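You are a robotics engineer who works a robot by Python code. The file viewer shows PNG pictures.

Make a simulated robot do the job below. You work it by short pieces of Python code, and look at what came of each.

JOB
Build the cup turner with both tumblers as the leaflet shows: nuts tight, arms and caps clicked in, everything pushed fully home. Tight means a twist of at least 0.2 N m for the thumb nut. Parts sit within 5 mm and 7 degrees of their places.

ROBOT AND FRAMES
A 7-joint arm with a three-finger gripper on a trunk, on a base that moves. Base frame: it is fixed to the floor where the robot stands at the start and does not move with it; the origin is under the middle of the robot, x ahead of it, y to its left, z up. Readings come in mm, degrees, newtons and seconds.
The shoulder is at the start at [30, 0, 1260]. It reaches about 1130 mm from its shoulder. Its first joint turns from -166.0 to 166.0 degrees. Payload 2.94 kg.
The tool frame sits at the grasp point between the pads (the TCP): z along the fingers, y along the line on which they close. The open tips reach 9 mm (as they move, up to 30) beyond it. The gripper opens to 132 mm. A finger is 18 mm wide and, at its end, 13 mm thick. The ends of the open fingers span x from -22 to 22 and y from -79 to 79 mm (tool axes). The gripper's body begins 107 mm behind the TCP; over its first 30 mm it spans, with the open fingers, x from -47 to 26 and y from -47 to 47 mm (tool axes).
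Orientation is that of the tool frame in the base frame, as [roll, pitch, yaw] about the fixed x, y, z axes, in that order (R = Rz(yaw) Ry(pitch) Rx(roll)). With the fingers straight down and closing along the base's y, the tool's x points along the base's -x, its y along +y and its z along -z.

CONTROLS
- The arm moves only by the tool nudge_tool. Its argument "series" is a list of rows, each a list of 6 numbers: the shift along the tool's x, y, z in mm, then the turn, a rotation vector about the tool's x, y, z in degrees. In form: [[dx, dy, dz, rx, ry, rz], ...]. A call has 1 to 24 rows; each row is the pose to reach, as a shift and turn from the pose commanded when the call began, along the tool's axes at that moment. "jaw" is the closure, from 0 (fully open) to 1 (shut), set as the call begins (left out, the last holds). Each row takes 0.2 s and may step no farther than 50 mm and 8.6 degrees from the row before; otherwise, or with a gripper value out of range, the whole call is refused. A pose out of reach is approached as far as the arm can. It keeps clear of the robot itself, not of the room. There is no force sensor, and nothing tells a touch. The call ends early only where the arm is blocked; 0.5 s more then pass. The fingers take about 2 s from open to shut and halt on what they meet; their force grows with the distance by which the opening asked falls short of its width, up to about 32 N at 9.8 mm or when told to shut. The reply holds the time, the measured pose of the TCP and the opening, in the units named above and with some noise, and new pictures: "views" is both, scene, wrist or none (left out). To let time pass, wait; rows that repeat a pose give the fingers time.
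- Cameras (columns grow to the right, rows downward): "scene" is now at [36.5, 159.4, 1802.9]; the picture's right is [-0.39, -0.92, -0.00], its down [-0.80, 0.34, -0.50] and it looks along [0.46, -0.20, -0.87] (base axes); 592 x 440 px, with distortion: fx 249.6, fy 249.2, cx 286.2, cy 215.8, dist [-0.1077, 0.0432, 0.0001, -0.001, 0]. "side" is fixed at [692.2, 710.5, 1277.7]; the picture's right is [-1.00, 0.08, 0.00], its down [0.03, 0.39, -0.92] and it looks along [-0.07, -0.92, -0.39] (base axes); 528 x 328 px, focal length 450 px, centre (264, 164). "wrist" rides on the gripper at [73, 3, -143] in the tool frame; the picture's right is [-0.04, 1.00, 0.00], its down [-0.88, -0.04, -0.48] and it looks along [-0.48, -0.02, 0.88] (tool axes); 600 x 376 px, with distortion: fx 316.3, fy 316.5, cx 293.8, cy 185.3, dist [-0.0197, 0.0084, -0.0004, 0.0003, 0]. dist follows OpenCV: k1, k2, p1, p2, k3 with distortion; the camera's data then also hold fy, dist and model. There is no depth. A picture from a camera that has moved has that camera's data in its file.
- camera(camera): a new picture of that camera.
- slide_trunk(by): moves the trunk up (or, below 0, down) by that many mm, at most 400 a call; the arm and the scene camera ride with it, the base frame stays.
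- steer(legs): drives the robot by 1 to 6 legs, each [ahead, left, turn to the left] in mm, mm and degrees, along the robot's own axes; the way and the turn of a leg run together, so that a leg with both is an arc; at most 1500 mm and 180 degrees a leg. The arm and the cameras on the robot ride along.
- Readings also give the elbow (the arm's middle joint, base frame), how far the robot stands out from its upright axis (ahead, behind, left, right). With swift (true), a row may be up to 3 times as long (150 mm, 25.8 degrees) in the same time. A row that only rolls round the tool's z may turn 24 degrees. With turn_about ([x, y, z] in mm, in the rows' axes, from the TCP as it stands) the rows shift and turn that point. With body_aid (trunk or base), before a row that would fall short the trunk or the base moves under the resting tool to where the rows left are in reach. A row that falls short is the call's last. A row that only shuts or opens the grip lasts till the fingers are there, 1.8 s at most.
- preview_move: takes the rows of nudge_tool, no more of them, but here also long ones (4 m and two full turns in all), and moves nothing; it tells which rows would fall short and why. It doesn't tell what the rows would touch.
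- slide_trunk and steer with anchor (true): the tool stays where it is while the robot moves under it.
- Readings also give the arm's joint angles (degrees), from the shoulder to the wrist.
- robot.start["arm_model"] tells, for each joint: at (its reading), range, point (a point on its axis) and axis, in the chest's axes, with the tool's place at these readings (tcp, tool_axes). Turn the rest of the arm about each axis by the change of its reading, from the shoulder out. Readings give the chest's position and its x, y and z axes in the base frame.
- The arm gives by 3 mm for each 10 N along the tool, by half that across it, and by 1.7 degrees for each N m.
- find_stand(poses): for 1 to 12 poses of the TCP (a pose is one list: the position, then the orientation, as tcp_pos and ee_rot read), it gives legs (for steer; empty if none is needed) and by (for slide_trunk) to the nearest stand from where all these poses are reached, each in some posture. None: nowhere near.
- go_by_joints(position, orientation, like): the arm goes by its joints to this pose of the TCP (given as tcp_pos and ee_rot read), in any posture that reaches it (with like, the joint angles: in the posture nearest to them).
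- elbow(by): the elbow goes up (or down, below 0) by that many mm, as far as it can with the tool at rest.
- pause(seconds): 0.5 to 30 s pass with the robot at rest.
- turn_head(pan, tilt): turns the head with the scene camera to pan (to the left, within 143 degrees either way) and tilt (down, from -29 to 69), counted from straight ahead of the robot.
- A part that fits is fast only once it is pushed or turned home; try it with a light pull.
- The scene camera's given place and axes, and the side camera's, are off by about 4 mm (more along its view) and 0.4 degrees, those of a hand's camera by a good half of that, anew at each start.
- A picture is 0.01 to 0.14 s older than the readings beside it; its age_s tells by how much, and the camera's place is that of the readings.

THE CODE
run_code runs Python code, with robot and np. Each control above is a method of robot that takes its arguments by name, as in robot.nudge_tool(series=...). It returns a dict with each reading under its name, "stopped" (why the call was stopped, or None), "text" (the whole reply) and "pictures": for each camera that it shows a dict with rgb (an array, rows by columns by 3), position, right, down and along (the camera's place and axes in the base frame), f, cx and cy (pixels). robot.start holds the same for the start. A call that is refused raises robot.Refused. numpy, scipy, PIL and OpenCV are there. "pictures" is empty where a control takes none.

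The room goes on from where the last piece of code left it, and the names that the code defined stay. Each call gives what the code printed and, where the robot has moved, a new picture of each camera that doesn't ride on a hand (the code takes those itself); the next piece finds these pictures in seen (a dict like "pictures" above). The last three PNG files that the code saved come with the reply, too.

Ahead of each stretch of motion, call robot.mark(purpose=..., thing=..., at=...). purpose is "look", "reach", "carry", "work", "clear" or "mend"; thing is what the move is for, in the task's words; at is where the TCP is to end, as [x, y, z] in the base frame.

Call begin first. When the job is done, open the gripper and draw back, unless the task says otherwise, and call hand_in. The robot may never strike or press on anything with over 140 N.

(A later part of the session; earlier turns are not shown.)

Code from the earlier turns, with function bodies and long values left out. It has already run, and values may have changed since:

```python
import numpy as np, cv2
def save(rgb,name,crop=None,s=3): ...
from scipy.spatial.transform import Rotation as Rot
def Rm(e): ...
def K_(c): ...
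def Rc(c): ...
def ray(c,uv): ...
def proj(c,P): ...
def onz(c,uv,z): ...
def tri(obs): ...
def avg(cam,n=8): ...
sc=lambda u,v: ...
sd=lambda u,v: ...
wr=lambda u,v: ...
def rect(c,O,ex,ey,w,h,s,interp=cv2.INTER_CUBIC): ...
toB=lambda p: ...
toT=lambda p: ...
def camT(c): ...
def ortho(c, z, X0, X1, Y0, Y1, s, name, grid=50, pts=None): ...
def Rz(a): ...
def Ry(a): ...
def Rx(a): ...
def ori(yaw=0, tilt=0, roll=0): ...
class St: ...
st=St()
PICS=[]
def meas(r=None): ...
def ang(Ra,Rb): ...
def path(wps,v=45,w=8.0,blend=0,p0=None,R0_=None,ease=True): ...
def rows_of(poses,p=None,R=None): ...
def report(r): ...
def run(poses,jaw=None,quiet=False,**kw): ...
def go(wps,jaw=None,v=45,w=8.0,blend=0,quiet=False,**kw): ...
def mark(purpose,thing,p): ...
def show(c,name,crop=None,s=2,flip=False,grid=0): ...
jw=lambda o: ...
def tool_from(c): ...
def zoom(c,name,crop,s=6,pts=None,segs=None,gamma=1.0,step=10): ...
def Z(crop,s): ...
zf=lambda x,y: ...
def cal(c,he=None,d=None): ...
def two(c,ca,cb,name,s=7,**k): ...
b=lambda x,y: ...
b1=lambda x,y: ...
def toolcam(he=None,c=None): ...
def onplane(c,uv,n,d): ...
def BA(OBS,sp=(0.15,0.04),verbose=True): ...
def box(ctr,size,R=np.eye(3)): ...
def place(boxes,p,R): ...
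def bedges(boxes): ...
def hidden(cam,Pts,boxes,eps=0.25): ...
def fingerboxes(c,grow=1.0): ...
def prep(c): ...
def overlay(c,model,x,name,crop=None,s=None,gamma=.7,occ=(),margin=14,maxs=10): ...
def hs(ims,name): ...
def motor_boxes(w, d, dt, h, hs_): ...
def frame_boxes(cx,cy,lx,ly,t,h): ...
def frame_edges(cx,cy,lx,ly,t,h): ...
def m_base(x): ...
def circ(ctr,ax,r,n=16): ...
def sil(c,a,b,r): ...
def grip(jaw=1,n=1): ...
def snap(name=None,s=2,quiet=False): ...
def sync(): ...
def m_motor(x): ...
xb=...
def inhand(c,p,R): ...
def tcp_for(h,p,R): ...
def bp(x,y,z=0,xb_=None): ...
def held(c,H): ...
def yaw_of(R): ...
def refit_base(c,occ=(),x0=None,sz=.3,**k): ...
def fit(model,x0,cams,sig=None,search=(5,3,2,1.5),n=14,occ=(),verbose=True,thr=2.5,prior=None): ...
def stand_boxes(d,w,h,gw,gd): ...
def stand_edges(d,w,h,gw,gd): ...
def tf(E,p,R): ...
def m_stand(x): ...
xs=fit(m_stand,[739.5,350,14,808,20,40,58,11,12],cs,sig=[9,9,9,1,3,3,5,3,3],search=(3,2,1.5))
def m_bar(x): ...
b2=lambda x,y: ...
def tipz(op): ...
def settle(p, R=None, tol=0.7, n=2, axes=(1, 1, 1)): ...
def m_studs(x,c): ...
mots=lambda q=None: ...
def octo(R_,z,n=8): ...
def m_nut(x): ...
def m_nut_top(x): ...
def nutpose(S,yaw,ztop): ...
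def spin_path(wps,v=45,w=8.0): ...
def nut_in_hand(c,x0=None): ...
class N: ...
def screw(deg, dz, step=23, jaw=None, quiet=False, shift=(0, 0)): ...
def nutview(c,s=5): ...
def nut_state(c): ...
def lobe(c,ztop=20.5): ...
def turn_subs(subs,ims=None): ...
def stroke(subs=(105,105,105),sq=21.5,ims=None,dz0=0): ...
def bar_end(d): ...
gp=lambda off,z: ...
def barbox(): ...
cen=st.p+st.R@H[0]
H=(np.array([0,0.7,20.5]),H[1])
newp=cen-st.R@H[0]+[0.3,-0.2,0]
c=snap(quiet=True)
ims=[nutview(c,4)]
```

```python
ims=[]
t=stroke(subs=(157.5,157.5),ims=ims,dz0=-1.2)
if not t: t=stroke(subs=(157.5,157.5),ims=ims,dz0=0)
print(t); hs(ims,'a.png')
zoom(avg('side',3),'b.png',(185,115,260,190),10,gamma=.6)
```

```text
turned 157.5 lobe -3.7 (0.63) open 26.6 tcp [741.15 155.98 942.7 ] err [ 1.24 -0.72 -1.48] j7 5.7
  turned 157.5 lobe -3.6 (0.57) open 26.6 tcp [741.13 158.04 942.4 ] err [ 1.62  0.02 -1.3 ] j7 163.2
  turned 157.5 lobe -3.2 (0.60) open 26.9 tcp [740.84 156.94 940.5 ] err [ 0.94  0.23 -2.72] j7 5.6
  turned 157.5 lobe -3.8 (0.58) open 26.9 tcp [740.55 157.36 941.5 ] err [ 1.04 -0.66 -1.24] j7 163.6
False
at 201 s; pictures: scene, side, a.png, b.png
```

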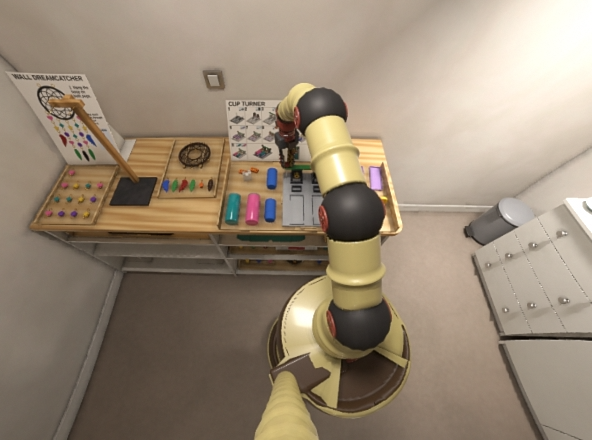

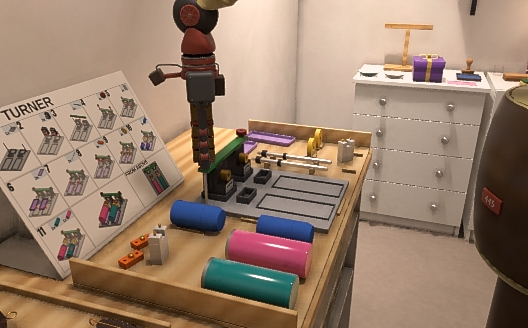

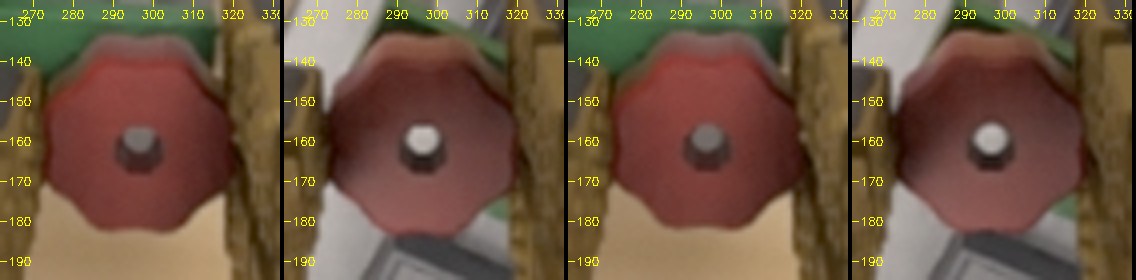

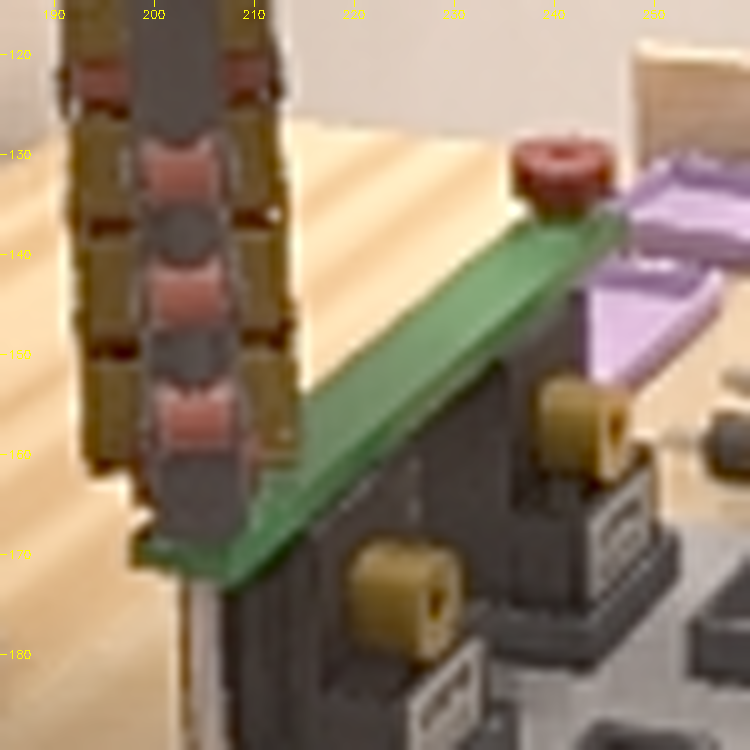

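```python
def turn_subs(subs,ims=None,ref=-2.6,tol=4):
    for dg in subs:
        r=screw(dg,1.1*dg/360,quiet=True)
        c=snap(quiet=True); a_,amp=lobe(c); e=np.degrees(Rot.from_matrix(meas()[1]@st.R.T).as_rotvec())
        print('  turned',dg,'lobe %.1f (%.2f)'%(a_,amp),'open',r['opening'],'tcp',meas()[0],'err',meas()[0]-st.p,'lag %.2f'%e[2],'j7',r['joint angles'][6])
        if ims is not None: ims.append(nutview(c,3))
        if abs(a_-ref)>tol or r['opening']>27.6 or r['stopped']: return True
    return False
ims=[]
t=stroke(subs=(100,55,55,55,50),ims=ims,dz0=0.5)
print(t); hs(ims,'a.png')
zoom(avg('side',3),'b.png',(185,115,260,190),10,gamma=.6)
```

```text
turned 100 lobe -3.0 (0.64) open 27.0 tcp [741.27 158.21 939.6 ] err [ 0.81  1.13 -2.33] lag -0.20 j7 -51.5
  turned 55 lobe -3.5 (0.61) open 27.0 tcp [741.76 156.57 940.9 ] err [ 1.83 -0.13 -0.86] lag -0.00 j7 3.2
  turned 55 lobe -1.7 (0.61) open 26.7 tcp [740.31 155.4  939.7 ] err [ 0.98 -1.52 -1.89] lag -0.00 j7 58.4
  turned 55 lobe 20.8 (0.49) open 26.1 tcp [741.27 158.21 939.7 ] err [ 2.12  0.67 -1.73] lag 0.10 j7 113.1
True
at 211 s; pictures: scene, side, a.png, b.png
```

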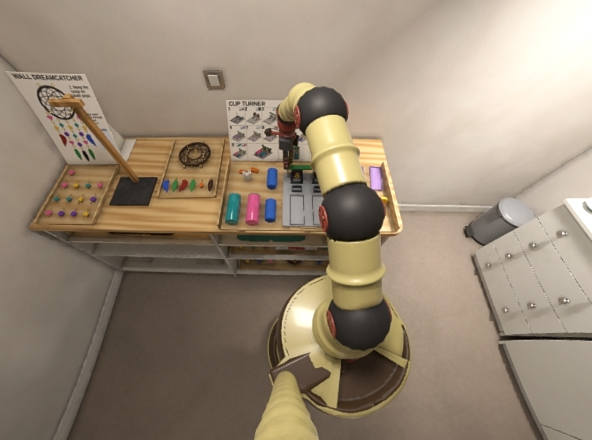

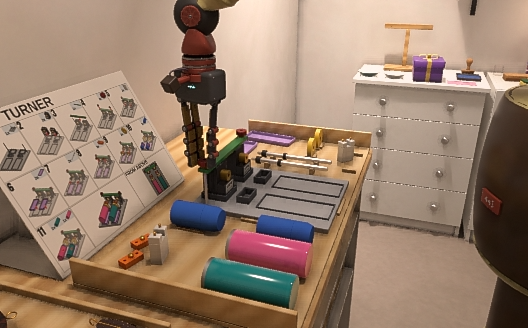

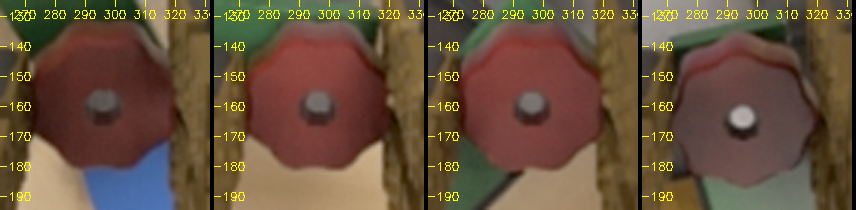

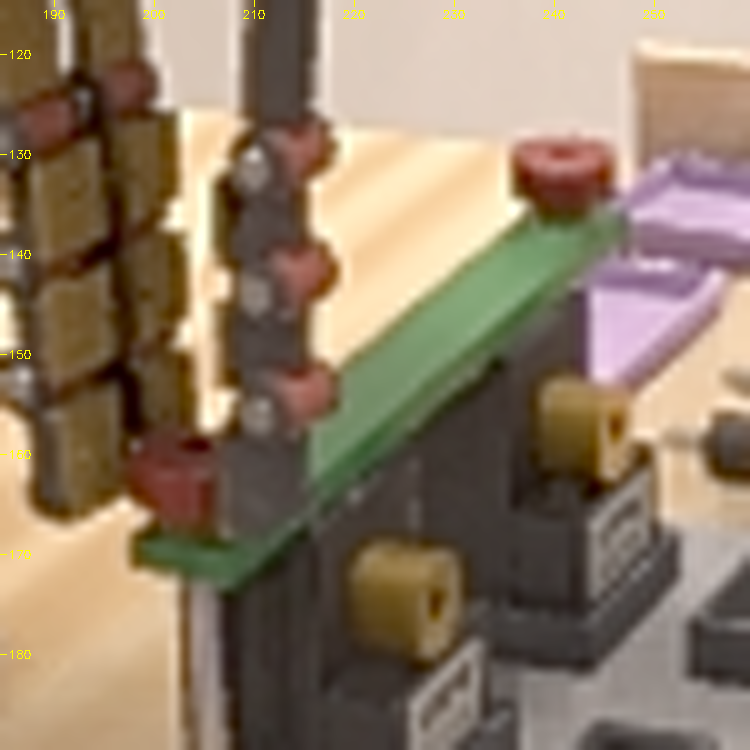

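```python
grip(jw(13))
def twist(steps,ims=None):
    for dg in steps:
        r=screw(dg,0,step=4,quiet=True)
        c=snap(quiet=True); a_,amp=lobe(c); e=np.degrees(Rot.from_matrix(meas()[1]@st.R.T).as_rotvec())
        print('  turned',dg,'lobe %.1f (%.2f)'%(a_,amp),'open',r['opening'],'err',meas()[0]-st.p,'lag %.2f'%e[2],e[:2],'j7',r['joint angles'][6],r['stopped'])
        if ims is not None: ims.append(nutview(c,4))
c=snap(quiet=True); print(lobe(c)); ims=[nutview(c,4)]
twist([8,8],ims); hs(ims,'a.png')
```

```text
t=211.5 tcp [741.31 158.12 939.7 ] err [ 2.16  0.58 -1.73] rot err [0.25, -0.26, -0.0] open 26.1 j [11.9, 46.0, 22.2, 63.9, 0.3, 47.3, 113.1] 
(np.float64(22.433990742344562), np.float64(0.4924528368011613))
  turned 8 lobe 19.6 (0.48) open 26.1 err [ 2.26  0.43 -1.73] lag 0.70 [ 0.25 -0.2 ] j7 120.6 None
  turned 8 lobe 18.3 (0.51) open 26.1 err [ 2.45  0.33 -1.73] lag 0.90 [ 0.17 -0.32] j7 128.3 None
at 213 s; pictures: scene, side, a.png
```

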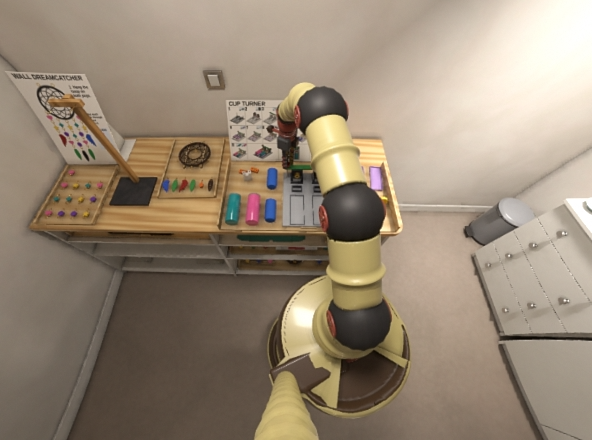

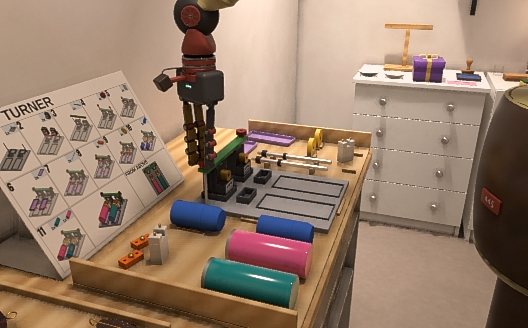

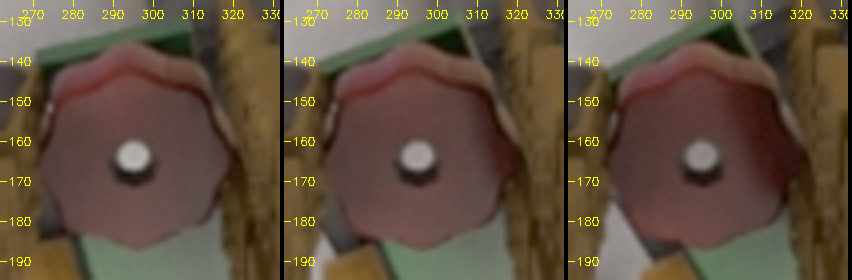

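```python
mark('clear','thumb nut',st.p+[0,0,25])
run([(st.p.copy(),Rz(1)@st.R)],jaw=jw(39),quiet=True)
sync()
p,R=nutpose([738.0,-43.0],70.2,919.5)
mark('reach','thumb nut',p)
go([(st.p+[0,0,24],None,24),([739.5,60,968],ori(-25)),(p+[0,0,24],R),(p+[0,0,14],R,12)],w=8.4)
c=snap(); 
x=fit(m_nut_top,[738,-43,70.2,919.5,26.4,3.2],[c],sig=[3,3,10,0.7,0,0],search=(4,3,2,1.5)); overlay(c,m_nut_top,x,'a.png',margin=25)
```

```text
t=220.3 tcp [737.88 -40.97 954.3 ] err [-0.77  2.26  0.3 ] rot err [-0.19, 0.07, 0.2] open 39.3 j [27.7, 42.8, 23.4, 66.2, 0.0, 47.2, -74.8] 
pic 66 cam-reading [ 2.31  1.12 -0.69]
fit [736.61 -41.81  66.07 919.87  26.4    3.2 ] sd [0.12 0.23 1.52 0.56] n [215] med px [0.3]
at 220 s; pictures: scene, side, a.png
```

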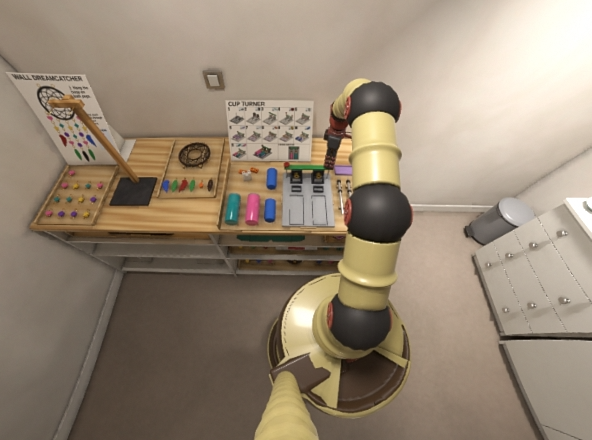

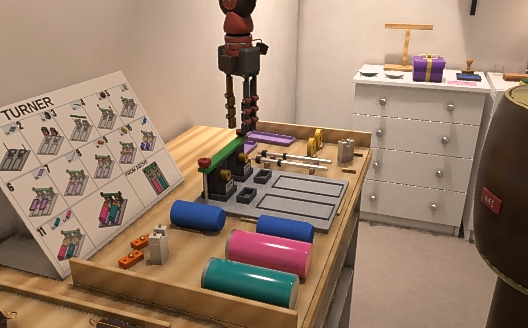

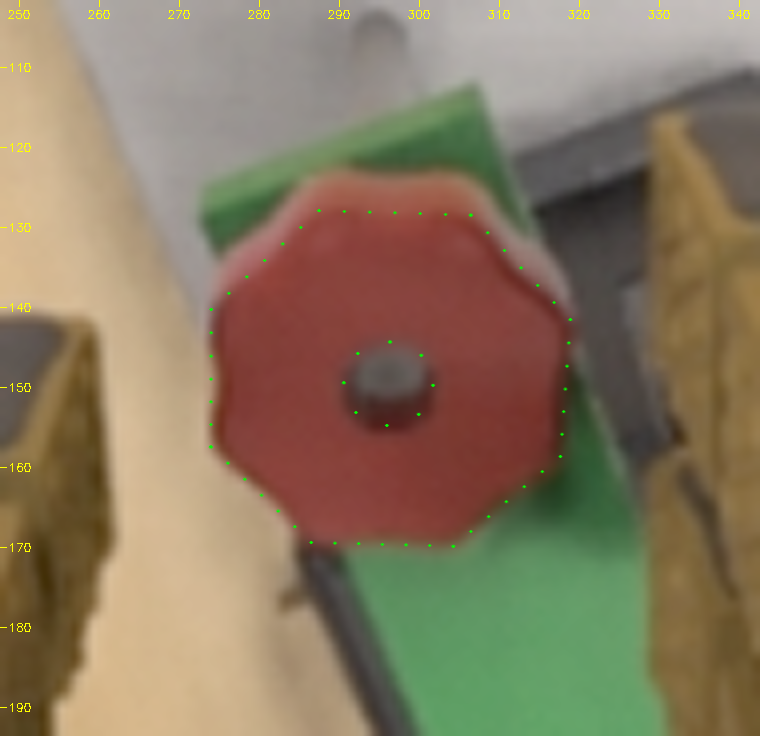

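```python
sync()
p,R=nutpose([x[0]+0.3,x[1]-0.3],68.5,919.3)
go([(p,R)],v=8)
grip(jw(15))
mark('work','thumb nut',p)
c=snap(quiet=True); print(lobe(c)); ims=[nutview(c,3)]
def tighten(steps,ims,lag=0.75):
    e0=np.degrees(Rot.from_matrix(meas()[1]@st.R.T).as_rotvec())[2]; l0=lobe(PICS[-1])[0]
    for dg in steps:
        r=screw(dg,1.2*dg/360,step=6,quiet=True)
        c=snap(quiet=True); a_,amp=lobe(c); e=np.degrees(Rot.from_matrix(meas()[1]@st.R.T).as_rotvec())
        print('  turned',dg,'lobe %.1f (%.2f)'%(a_,amp),'open',r['opening'],'err',meas()[0]-st.p,'lag %.2f'%(e[2]-e0),'j7',r['joint angles'][6],r['stopped'])
        ims.append(nutview(c,3))
        if e[2]-e0>lag or abs(a_-l0)>7 or r['stopped']: return True
    return False
print(tighten([30,25,20,20,20,20],ims)); hs(ims,'a.png')
```

```text
t=221.7 tcp [737.44 -43.23 939.8 ] err [-0.12 -0.87  0.  ] rot err [0.02, -0.22, -0.2] open 39.3 j [27.9, 44.3, 22.3, 67.4, 0.1, 45.4, -73.0] 
t=222.9 tcp [738.92 -42.38 939.7 ] err [ 1.36 -0.01 -0.1 ] rot err [0.02, -0.22, -0.3] open 26.8 j [27.8, 44.4, 22.3, 67.3, 0.1, 45.4, -72.8] 
(np.float64(-1.6541620447687484), np.float64(0.6362874246440147))
  turned 30 lobe -1.0 (0.62) open 26.8 err [ 1.65 -0.13 -0.1 ] lag 0.20 j7 -42.9 None
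  turned 25 lobe -0.9 (0.66) open 26.8 err [ 1.93 -0.53  0.18] lag 0.10 j7 -17.9 None
  turned 20 lobe -0.5 (0.66) open 26.8 err [ 1.94 -0.73  0.15] lag 0.10 j7 2.2 None
  turned 20 lobe -1.3 (0.60) open 26.8 err [ 1.1  -0.83  0.32] lag 0.00 j7 22.1 None
  turned 20 lobe -1.0 (0.58) open 26.8 err [ 0.98 -1.    0.38] lag 0.10 j7 42.3 None
  turned 20 lobe -0.7 (0.65) open 26.8 err [ 0.81 -1.    0.35] lag 0.30 j7 62.1 None
False
at 230 s; pictures: scene, side, a.png
```

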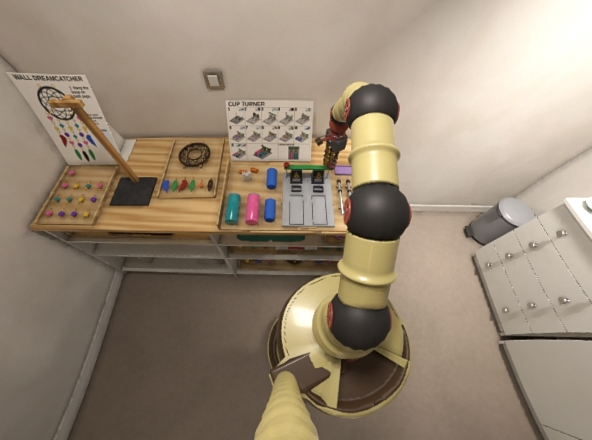

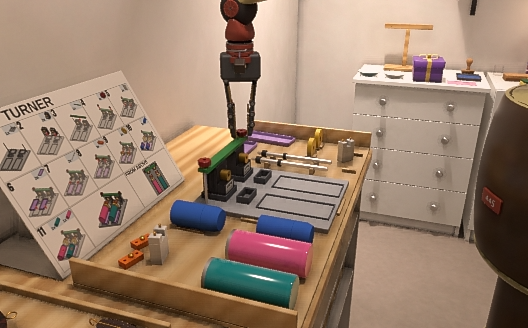

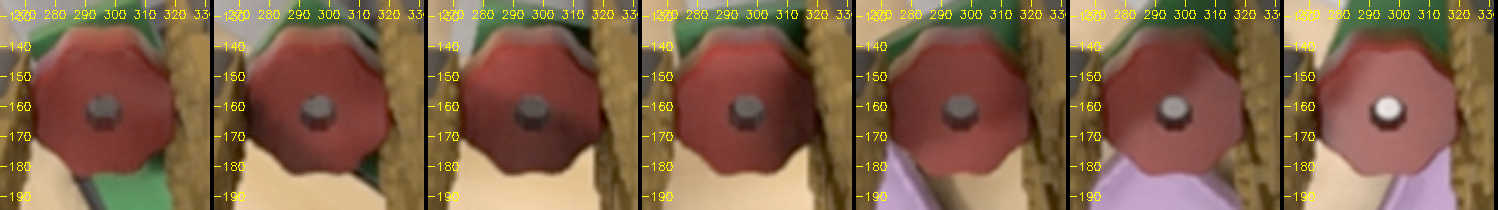

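```python
ims=[]
print(tighten([15,15,15,15,15,15],ims,lag=0.55)); hs(ims,'a.png')
```

```text
turned 15 lobe -0.5 (0.62) open 26.8 err [ 0.45 -2.77 -0.3 ] lag 0.10 j7 77.0 None
  turned 15 lobe -2.0 (0.60) open 26.8 err [ 0.38 -2.77 -0.35] lag -0.10 j7 92.0 None
  turned 15 lobe 0.0 (0.66) open 26.8 err [ 0.36 -2.5  -1.  ] lag 0.00 j7 107.0 None
  turned 15 lobe 2.7 (0.55) open 26.5 err [ 0.43 -2.27 -1.05] lag 0.60 j7 121.3 None
True
at 234 s; pictures: scene, side, a.png
```

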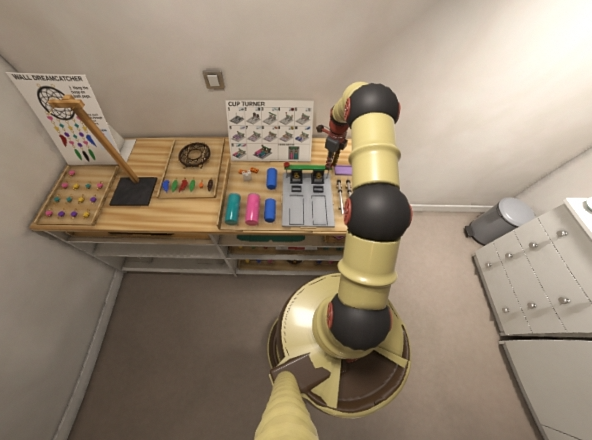

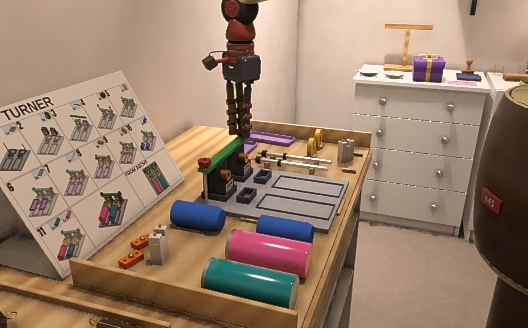

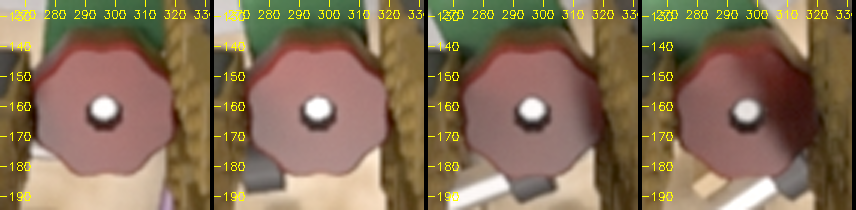

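```python
ims=[]; twist([8],ims); hs(ims,'a.png')
cs=[cal(PICS[0]),cal(PICS[20])]
xsB=fit(m_stand,np.r_[494,-216,-50,808.5,xs[4:9]],cs,sig=[15,15,20,1,0,0,0,0,0],search=(6,4,3,2))
hs([overlay(k,m_stand,xsB,None,s=6) for k in cs],'b.png')
```

```text
turned 8 lobe 1.0 (0.57) open 26.5 err [-0.08 -1.55  0.25] lag 0.40 [-0.35 -0.5 ] j7 129.9 None
fit [ 499.69 -212.33  -40.13  806.     20.34   40.24   53.86   13.49   12.83] sd [0.23 0.14 0.37 0.22] n [197, 230] med px [1.1, 0.21]
at 235 s; pictures: scene, side, a.png, b.png
```

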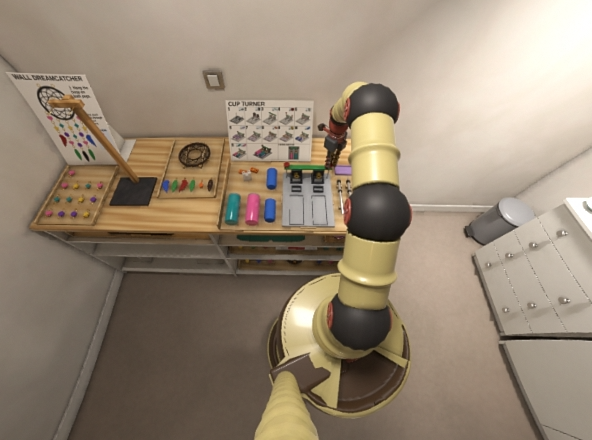

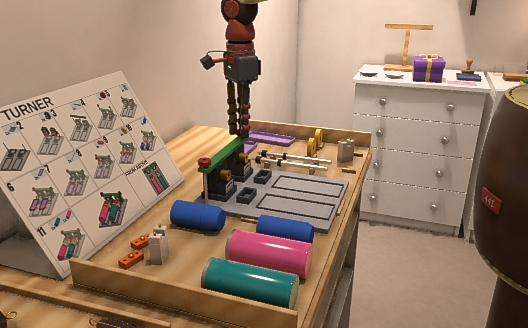

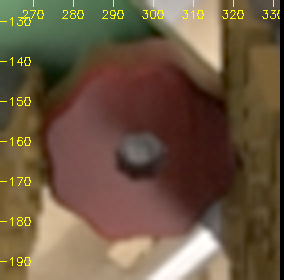

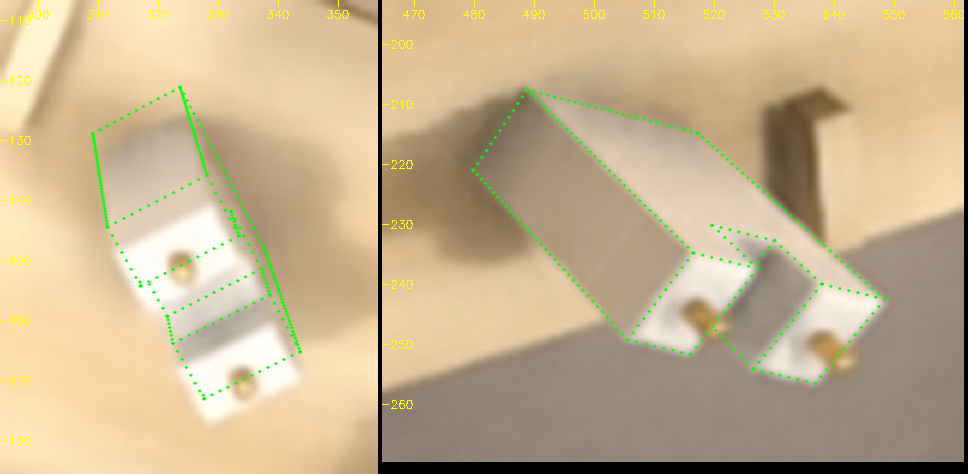

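```python
ims=[]
for k in range(3):
    twist([9],ims)
    e=np.degrees(Rot.from_matrix(meas()[1]@st.R.T).as_rotvec())[2]
    if e>0.8 or lobe(PICS[-1])[0]>8: break
hs(ims,'a.png')
```

```text
turned 9 lobe 11.8 (0.52) open 26.5 err [ 1.87 -0.53 -0.65] lag 0.40 [ 0.04 -0.22] j7 138.5 None
at 236 s; pictures: scene, side, a.png
```

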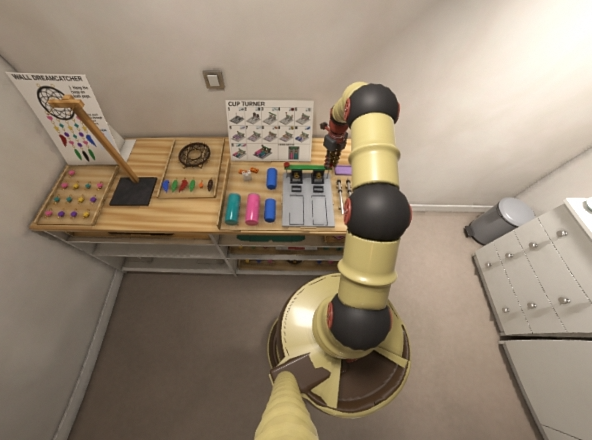

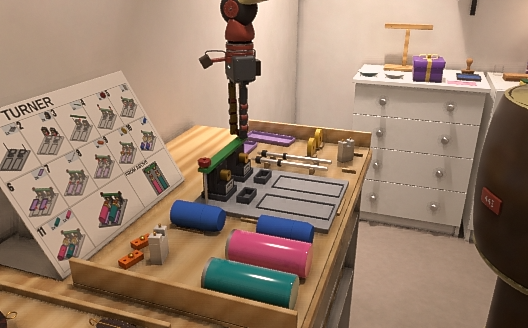

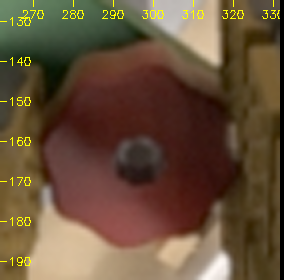

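```python
ims=[]
for dg in (14,7,7):
    twist([dg],ims)
    e=np.degrees(Rot.from_matrix(meas()[1]@st.R.T).as_rotvec())[2]
    if e>0.8: break
hs(ims,'a.png')
```

```text
turned 14 lobe 16.9 (0.59) open 26.1 err [ 2.11 -1.53 -0.95] lag 0.40 [ 0.15 -0.37] j7 152.3 None
  turned 7 lobe 17.9 (0.52) open 26.1 err [ 2.02 -1.78 -0.95] lag 1.00 [ 0.17 -0.58] j7 158.7 None
at 238 s; pictures: scene, side, a.png
```

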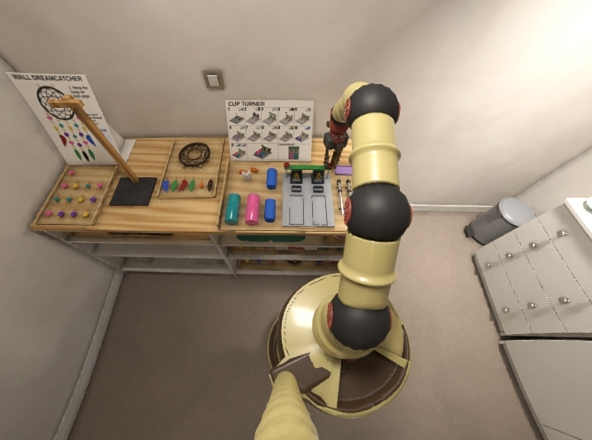

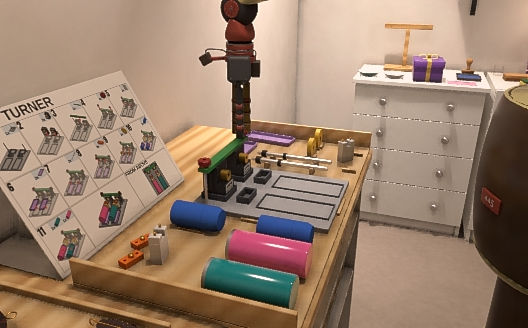

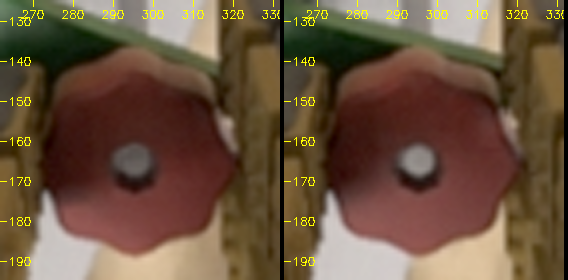

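```python
xsB=fit(m_stand,np.r_[503,-208,-42,808.5,20.3,40.2,56,13.5,12.8],cs,sig=[15,15,20,1,0,0,3,0,0],search=(4,3,2))
mark('clear','thumb nut',st.p+[0,0,25])
run([(st.p.copy(),Rz(1)@st.R)],jaw=jw(39),quiet=True)
sync()
Rg=ori(xsB[2]-90)
mark('reach','stand',[xsB[0],xsB[1],866])
go([(st.p+[0,0,24],None,24),([690,-80,968],None),([xsB[0]+12,xsB[1]+8,945],Rg),([xsB[0],xsB[1],912],Rg,25)],jaw=jw(39))
c=snap('c.png')
xsB=fit(m_stand,xsB,[c],sig=[5,5,5,1,0.5,0.5,3,1,1],search=(4,3,2,1.5))
overlay(c,m_stand,xsB,'a.png',margin=25)
```

```text
fit [ 503.33 -210.32  -40.89  809.39   20.3    40.2    53.74   13.5    12.8 ] sd [0.12 0.1  0.33 0.63 0.64] n [253, 209] med px [0.24, 0.25]
t=241.6 tcp [ 505.64 -209.59  911.1 ] err [ 2.31  0.73 -0.9 ] rot err [-0.19, -0.37, 0.09] open 38.9 j [48.2, 23.7, 37.1, 93.7, 0.2, 24.9, 105.6] 
pic 82 cam-reading [-2.45  1.6  -0.02]
fit [ 502.26 -212.51  -40.51  809.36   20.3    40.27   49.8    14.03   11.76] sd [0.3  0.33 0.33 0.95 0.18 0.31 0.99 0.27 0.63] n [226] med px [0.21]
at 242 s; pictures: scene, side, c.png, a.png
```

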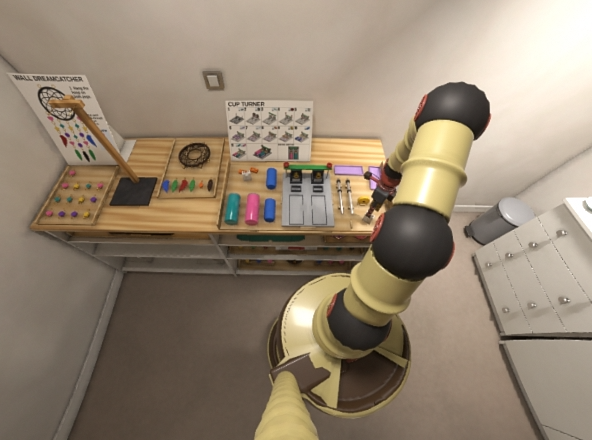

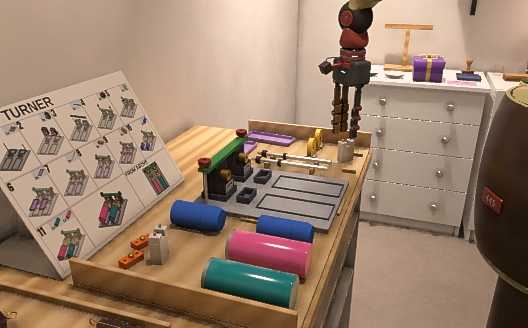

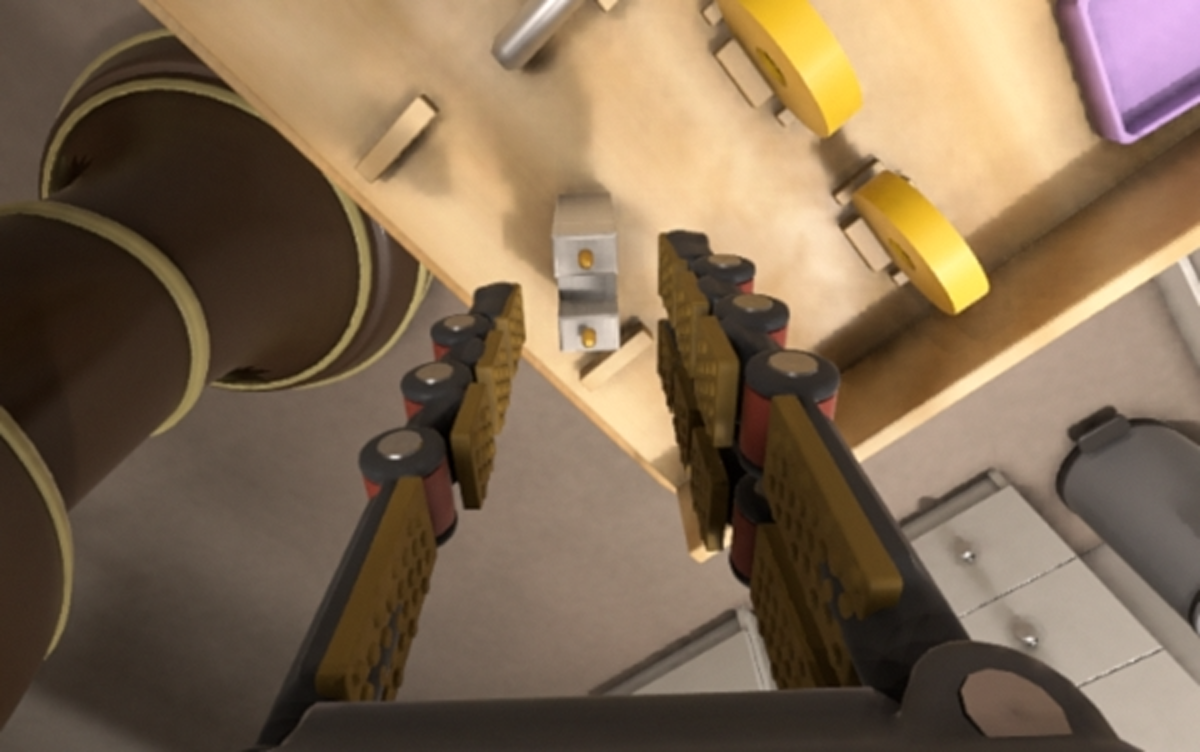

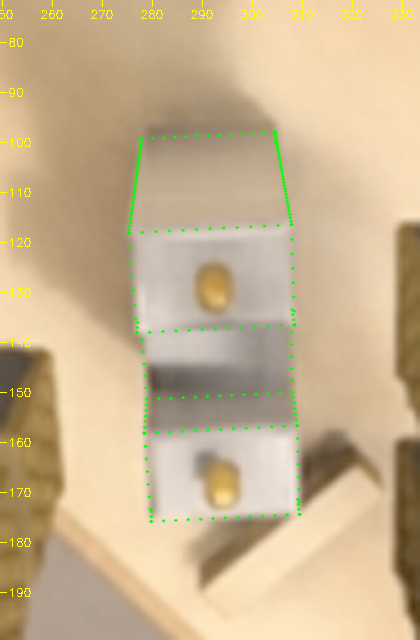

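```python
SD=np.array([20.2,40.2,54.3,13.6,12.6])
xsB=fit(m_stand,np.r_[503.3,-211,-40.6,808.7,SD],[c],sig=[5,5,5,0.7,0,0,0,0,0],search=(3,2,1.5))
sync()
g=np.array([xsB[0],xsB[1],864.5]);Rg=ori(xsB[2]-90)
go([(g,Rg)],v=16,jaw=jw(33))
settle(g,tol=1.5,n=1)
grip(jw(7))
c=snap()
x=fit(m_stand,xsB,[c],sig=[5,5,5,1,0,0,2,0,0],search=(4,3,2,1.5))
overlay(c,m_stand,x,'a.png',margin=25)
H=inhand(c,[x[0],x[1],x[3]],Rz(x[2])); print(H[0])
```

```text
fit [ 503.06 -211.67  -40.86  807.95   20.2    40.2    54.3    13.6    12.6 ] sd [0.16 0.17 0.32 0.55] n [212] med px [0.24]
t=242.7 tcp [ 503.95 -211.73  866.8 ] err [ 0.89 -0.06  2.3 ] rot err [0.07, 0.08, 0.06] open 32.9 j [48.6, 28.4, 38.7, 91.1, 0.2, 21.7, 105.3] 
t=243.4 tcp [ 503.   -211.81  863.2 ] err [ 0.84 -0.2   1.  ] rot err [-0.0, -0.0, 0.06] open 32.9 j [48.6, 28.7, 38.9, 90.9, 0.2, 21.3, 105.3] 
t=244.3 tcp [ 503.28 -211.69  863.5 ] err [ 1.12 -0.08  1.3 ] rot err [0.07, 0.08, 0.06] open 20.0 j [48.6, 28.7, 38.8, 90.8, 0.2, 21.5, 105.3] 
pic 83 cam-reading [-2.42  1.22 -0.79]
fit [ 503.74 -211.02  -40.61  807.48   20.2    40.2    54.99   13.6    12.6 ] sd [0.23 0.19 0.41 0.9  0.57] n [102] med px [0.19]
[ 0.81  0.   56.02]
at 244 s; pictures: scene, side, a.png
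```

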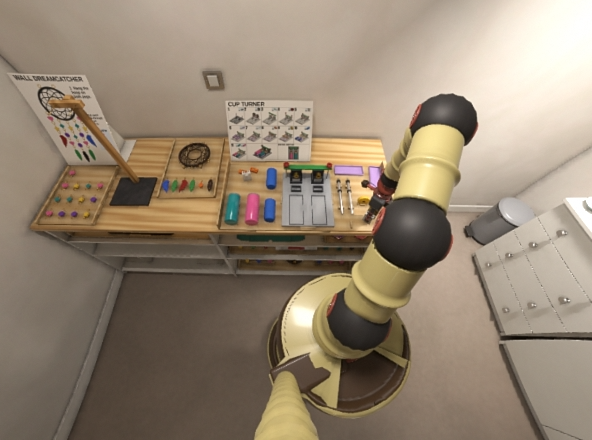

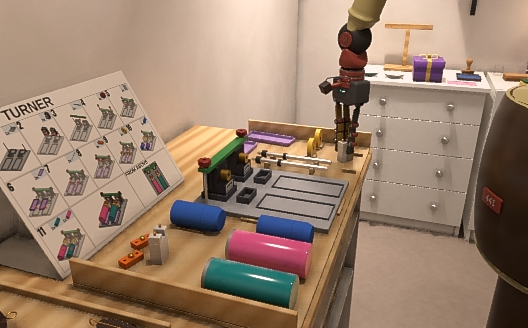

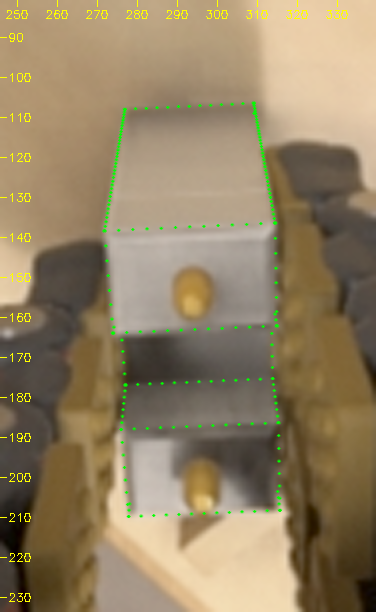

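```python
SD[2]=55
def fixed_occ(): return mots()+barbox()+[box([738,-43,912],[28,28,14]),box([741.5,156,912],[28,28,14])]
def stand_hover(side,extra=()):
    global c,xbs,xst
    c=snap('c.png'); ps,Rs=held(c,H)
    xst=fit(m_stand,np.r_[ps[0],ps[1],yaw_of(Rs),ps[2],SD],[c],sig=[3,3,2,0.7,0,0,0,0,0],search=(3,2,1.5))
    occ=m_stand(xst)[1]+fixed_occ()+list(extra)
    xbs=refit_base(c,occ,sz=1,search=(4,3,2,1.5))
    tg=bp(xb[8],side*52,0,xbs); print('pocket',tg,'stand',xst[:4],ps)
    hs([overlay(c,m_base,xbs,None,crop=(225,70,420,290),s=4,occ=occ),overlay(c,m_stand,xst,None,s=5)],'a.png')
    return tg-np.array([xst[0],xst[1],xst[3]])
sync()
p,R=tcp_for(H,bp(xb[8],-52,21),Rz(xb[2])); print(p)
mark('carry','stand',p-[0,0,21])
go([(st.p+[0,0,20],None,20),([508,-200,940],None),([640,-20,945],R),(p+[0,0,25],R),(p,R,15)])
d=stand_hover(-1); print(d)
```

```text
[665.82   4.97 898.22]
t=247.1 tcp [665.2    5.68 899.2 ] err [-0.62  0.71  0.98] rot err [0.2, 0.2, 0.04] open 20.0 j [24.0, 38.2, 28.7, 77.9, 0.4, 35.1, 90.0] 
pic 84 cam-reading [-2.43 -0.12 -1.03]
fit [665.11   6.56  -0.97 843.45  20.2   40.2   55.    13.6   12.6 ] sd [0.17 0.2  0.52 0.43] n [105] med px [0.28]
fit [731.1   57.83  -0.23 823.55  52.    58.55  60.01  13.59 -65.1   28.    47.9   15.05   3.19] sd [0.17 0.13 0.19 0.67] n [129] med px [0.44]
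pocket [665.79   6.09 823.55] stand [665.11   6.56  -0.97 843.45] [664.93   6.7  843.18]
[  0.68  -0.47 -19.91]
at 247 s; pictures: scene, side, c.png, a.png
```

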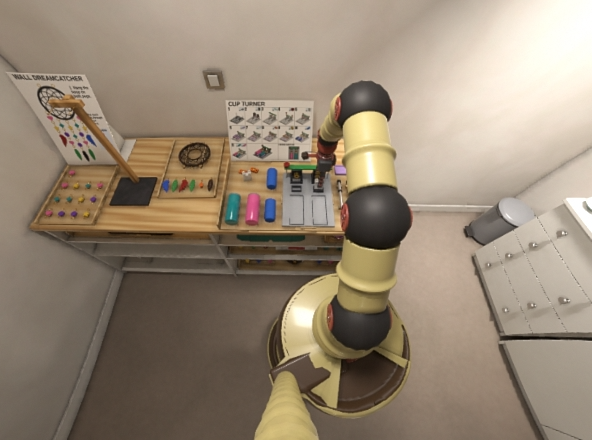

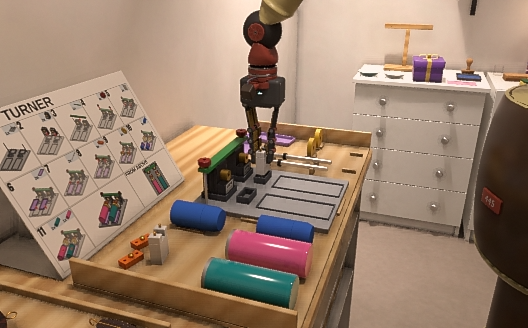

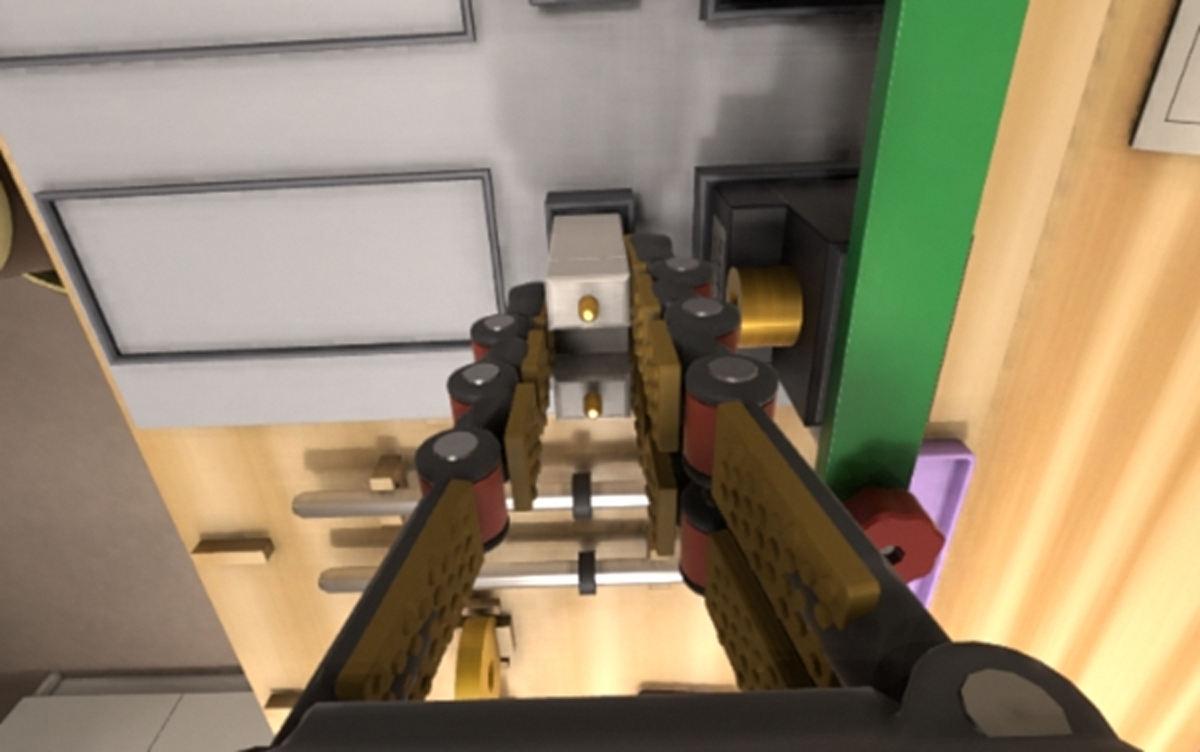

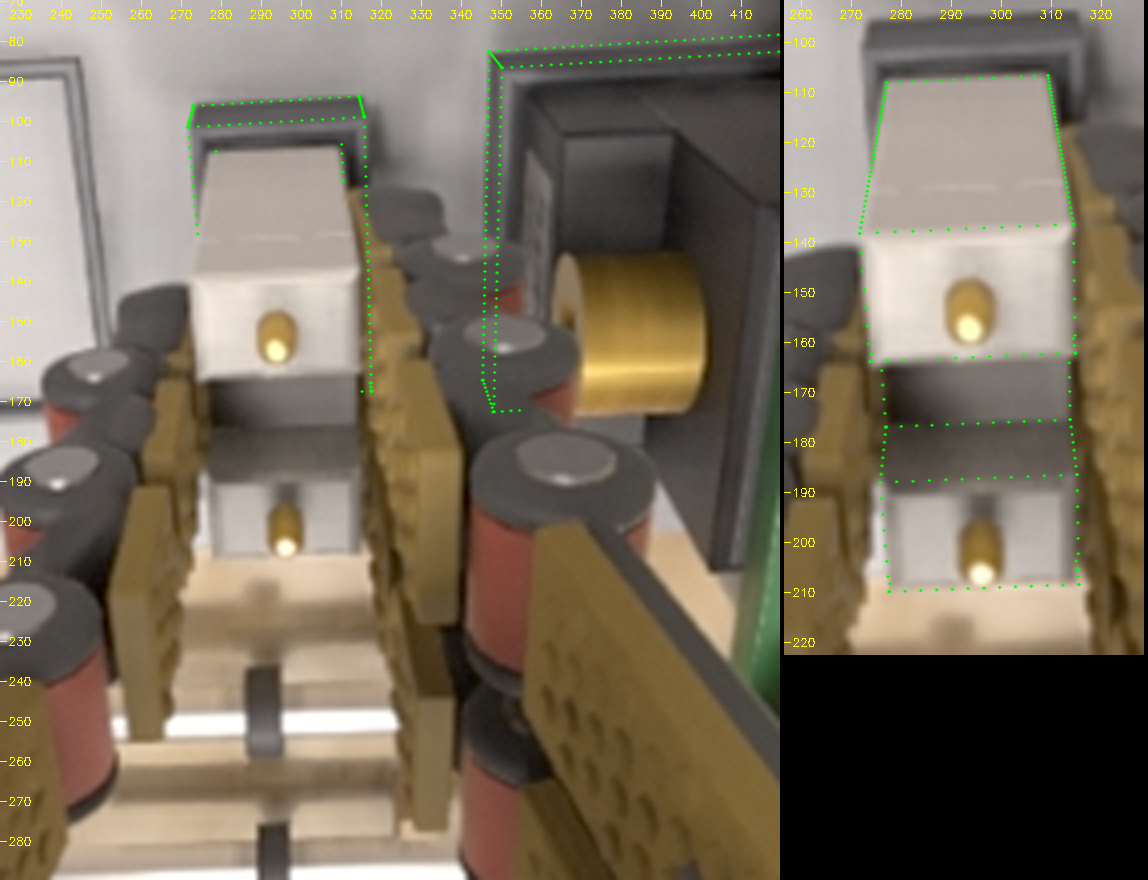

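```python
def m_pock(x):
    p=[x[0],x[1],x[3]];R=Rz(x[2]); return tf(frame_edges(0,0,28,47.9,3.2,15.05),p,R),place(frame_boxes(0,0,28,47.9,3.2,15.05),p,R)
q=bp(xb[8],-52)
xp=fit(m_pock,[q[0]+.3,q[1]+.5,-0.95,821.5],[c],sig=[3,3,0,0.7],occ=m_stand(xst)[1],search=(2,1.5))
d=np.array([xp[0]-xst[0],xp[1]-xst[1]]); print(d)
def insert_down(d,first,press,thing,v=5):
    sync(); p0=st.p.copy()
    go([(p0+[d[0],d[1],-2],None,6),(p0+[d[0],d[1],-first],None,v)])
    if meas()[0][2]-st.p[2]<2.5:
        mark('work',thing,st.p-[0,0,press-5])
        go([(st.p+[0,0,-press],None)],v=4); return True
    return False
print(insert_down(d,14,13,'stand'))
c=snap(); ps,Rs=held(c,H)
xst=fit(m_stand,np.r_[ps[0],ps[1],yaw_of(Rs),ps[2],SD],[c],sig=[3,3,2,1,0,0,0,0,0],search=(3,2,1.5),occ=m_pock(xp)[1])
xp2=fit(m_pock,xp,[c],sig=[3,3,0,1.5],occ=m_stand(xst)[1],search=(3,2,1.5))
overlay(c,m_pock,xp2,'a.png',crop=(235,85,400,230),s=6,occ=m_stand(xst)[1])
```

```text
fit [665.66   5.64  -0.95 821.73] sd [0.19 0.19 0.68] n [64] med px [0.3]
[ 0.55 -0.93]
t=248.6 tcp [665.28   3.97 884.5 ] err [-0.47 -0.78 -0.7 ] rot err [0.1, -0.0, -0.0] open 20.0 j [24.3, 39.7, 29.0, 77.0, 0.7, 34.2, 89.5] 
t=249.7 tcp [665.51   3.96 877.3 ] err [-0.24 -0.79  5.1 ] rot err [-0.1, -0.2, 0.2] open 20.0 j [24.3, 40.5, 29.2, 76.5, 0.4, 33.6, 89.8] 
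True
pic 85 cam-reading [-1.63 -0.33 -0.67]
fit [665.26   4.19  -0.92 820.43  20.2   40.2   55.    13.6   12.6 ] sd [0.22 0.28 0.7  0.56] n [92] med px [0.25]
fit [665.51   6.12  -0.95 822.88] sd [0.17 0.33 1.29] n [64] med px [0.33]
at 250 s; pictures: scene, side, a.png
```

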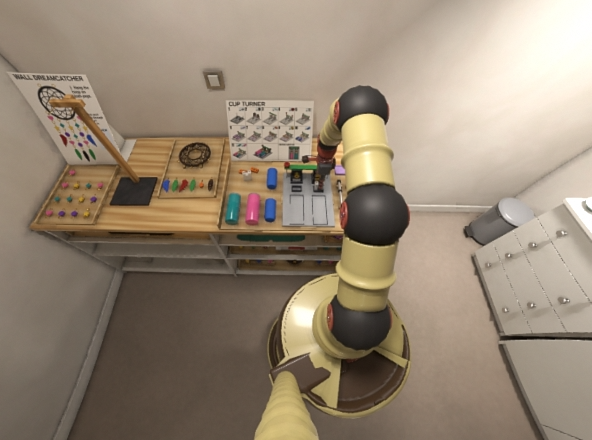

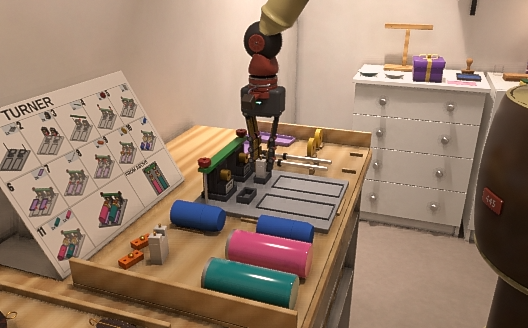

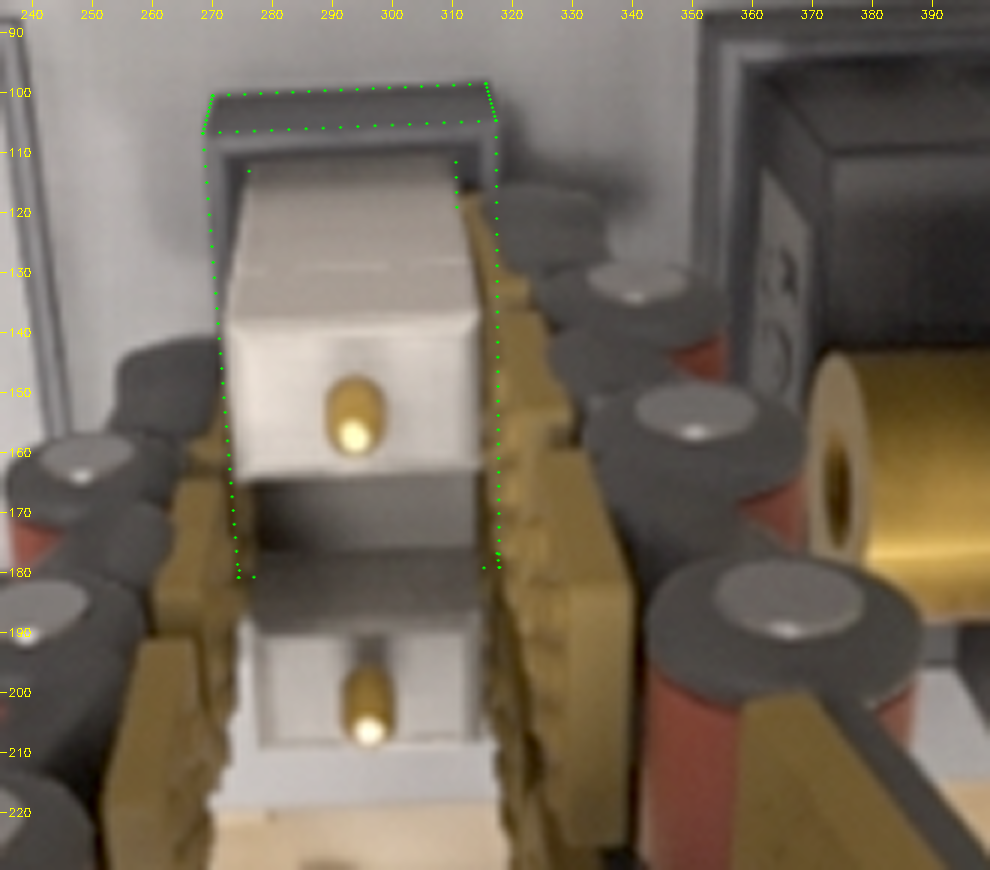

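```python
mark('clear','stand',st.p+[0,0,55])
go([(st.p+[0,0,5],None)],jaw=jw(28),v=3,quiet=True)
sync()
Rg=ori(12.4-90)
mark('reach','stand',[741,350.4,865])
go([(st.p+[0,0,50],None,25),([668,140,950],None),([735,335,935],Rg),([741,350.4,910],Rg,25)])
c=snap('c.png')
xsA=fit(m_stand,np.r_[741,350.4,12.4,808.5,SD],[c],sig=[5,5,5,0.7,0,0,0,0,0],search=(4,3,2,1.5))
overlay(c,m_stand,xsA,'a.png',margin=25)
```

```text
t=254.5 tcp [743.06 352.02 909.4 ] err [ 2.06  1.62 -0.6 ] rot err [-0.17, -0.14, -0.1] open 28.0 j [-2.1, 60.3, 15.1, 49.6, -0.3, 54.5, 103.3] 
pic 86 cam-reading [-2.18 -0.98  0.07]
fit [740.63 350.52  12.4  807.28  20.2   40.2   55.    13.6   12.6 ] sd [0.09 0.19 0.37 0.52] n [214] med px [0.22]
at 255 s; pictures: scene, side, c.png, a.png
```

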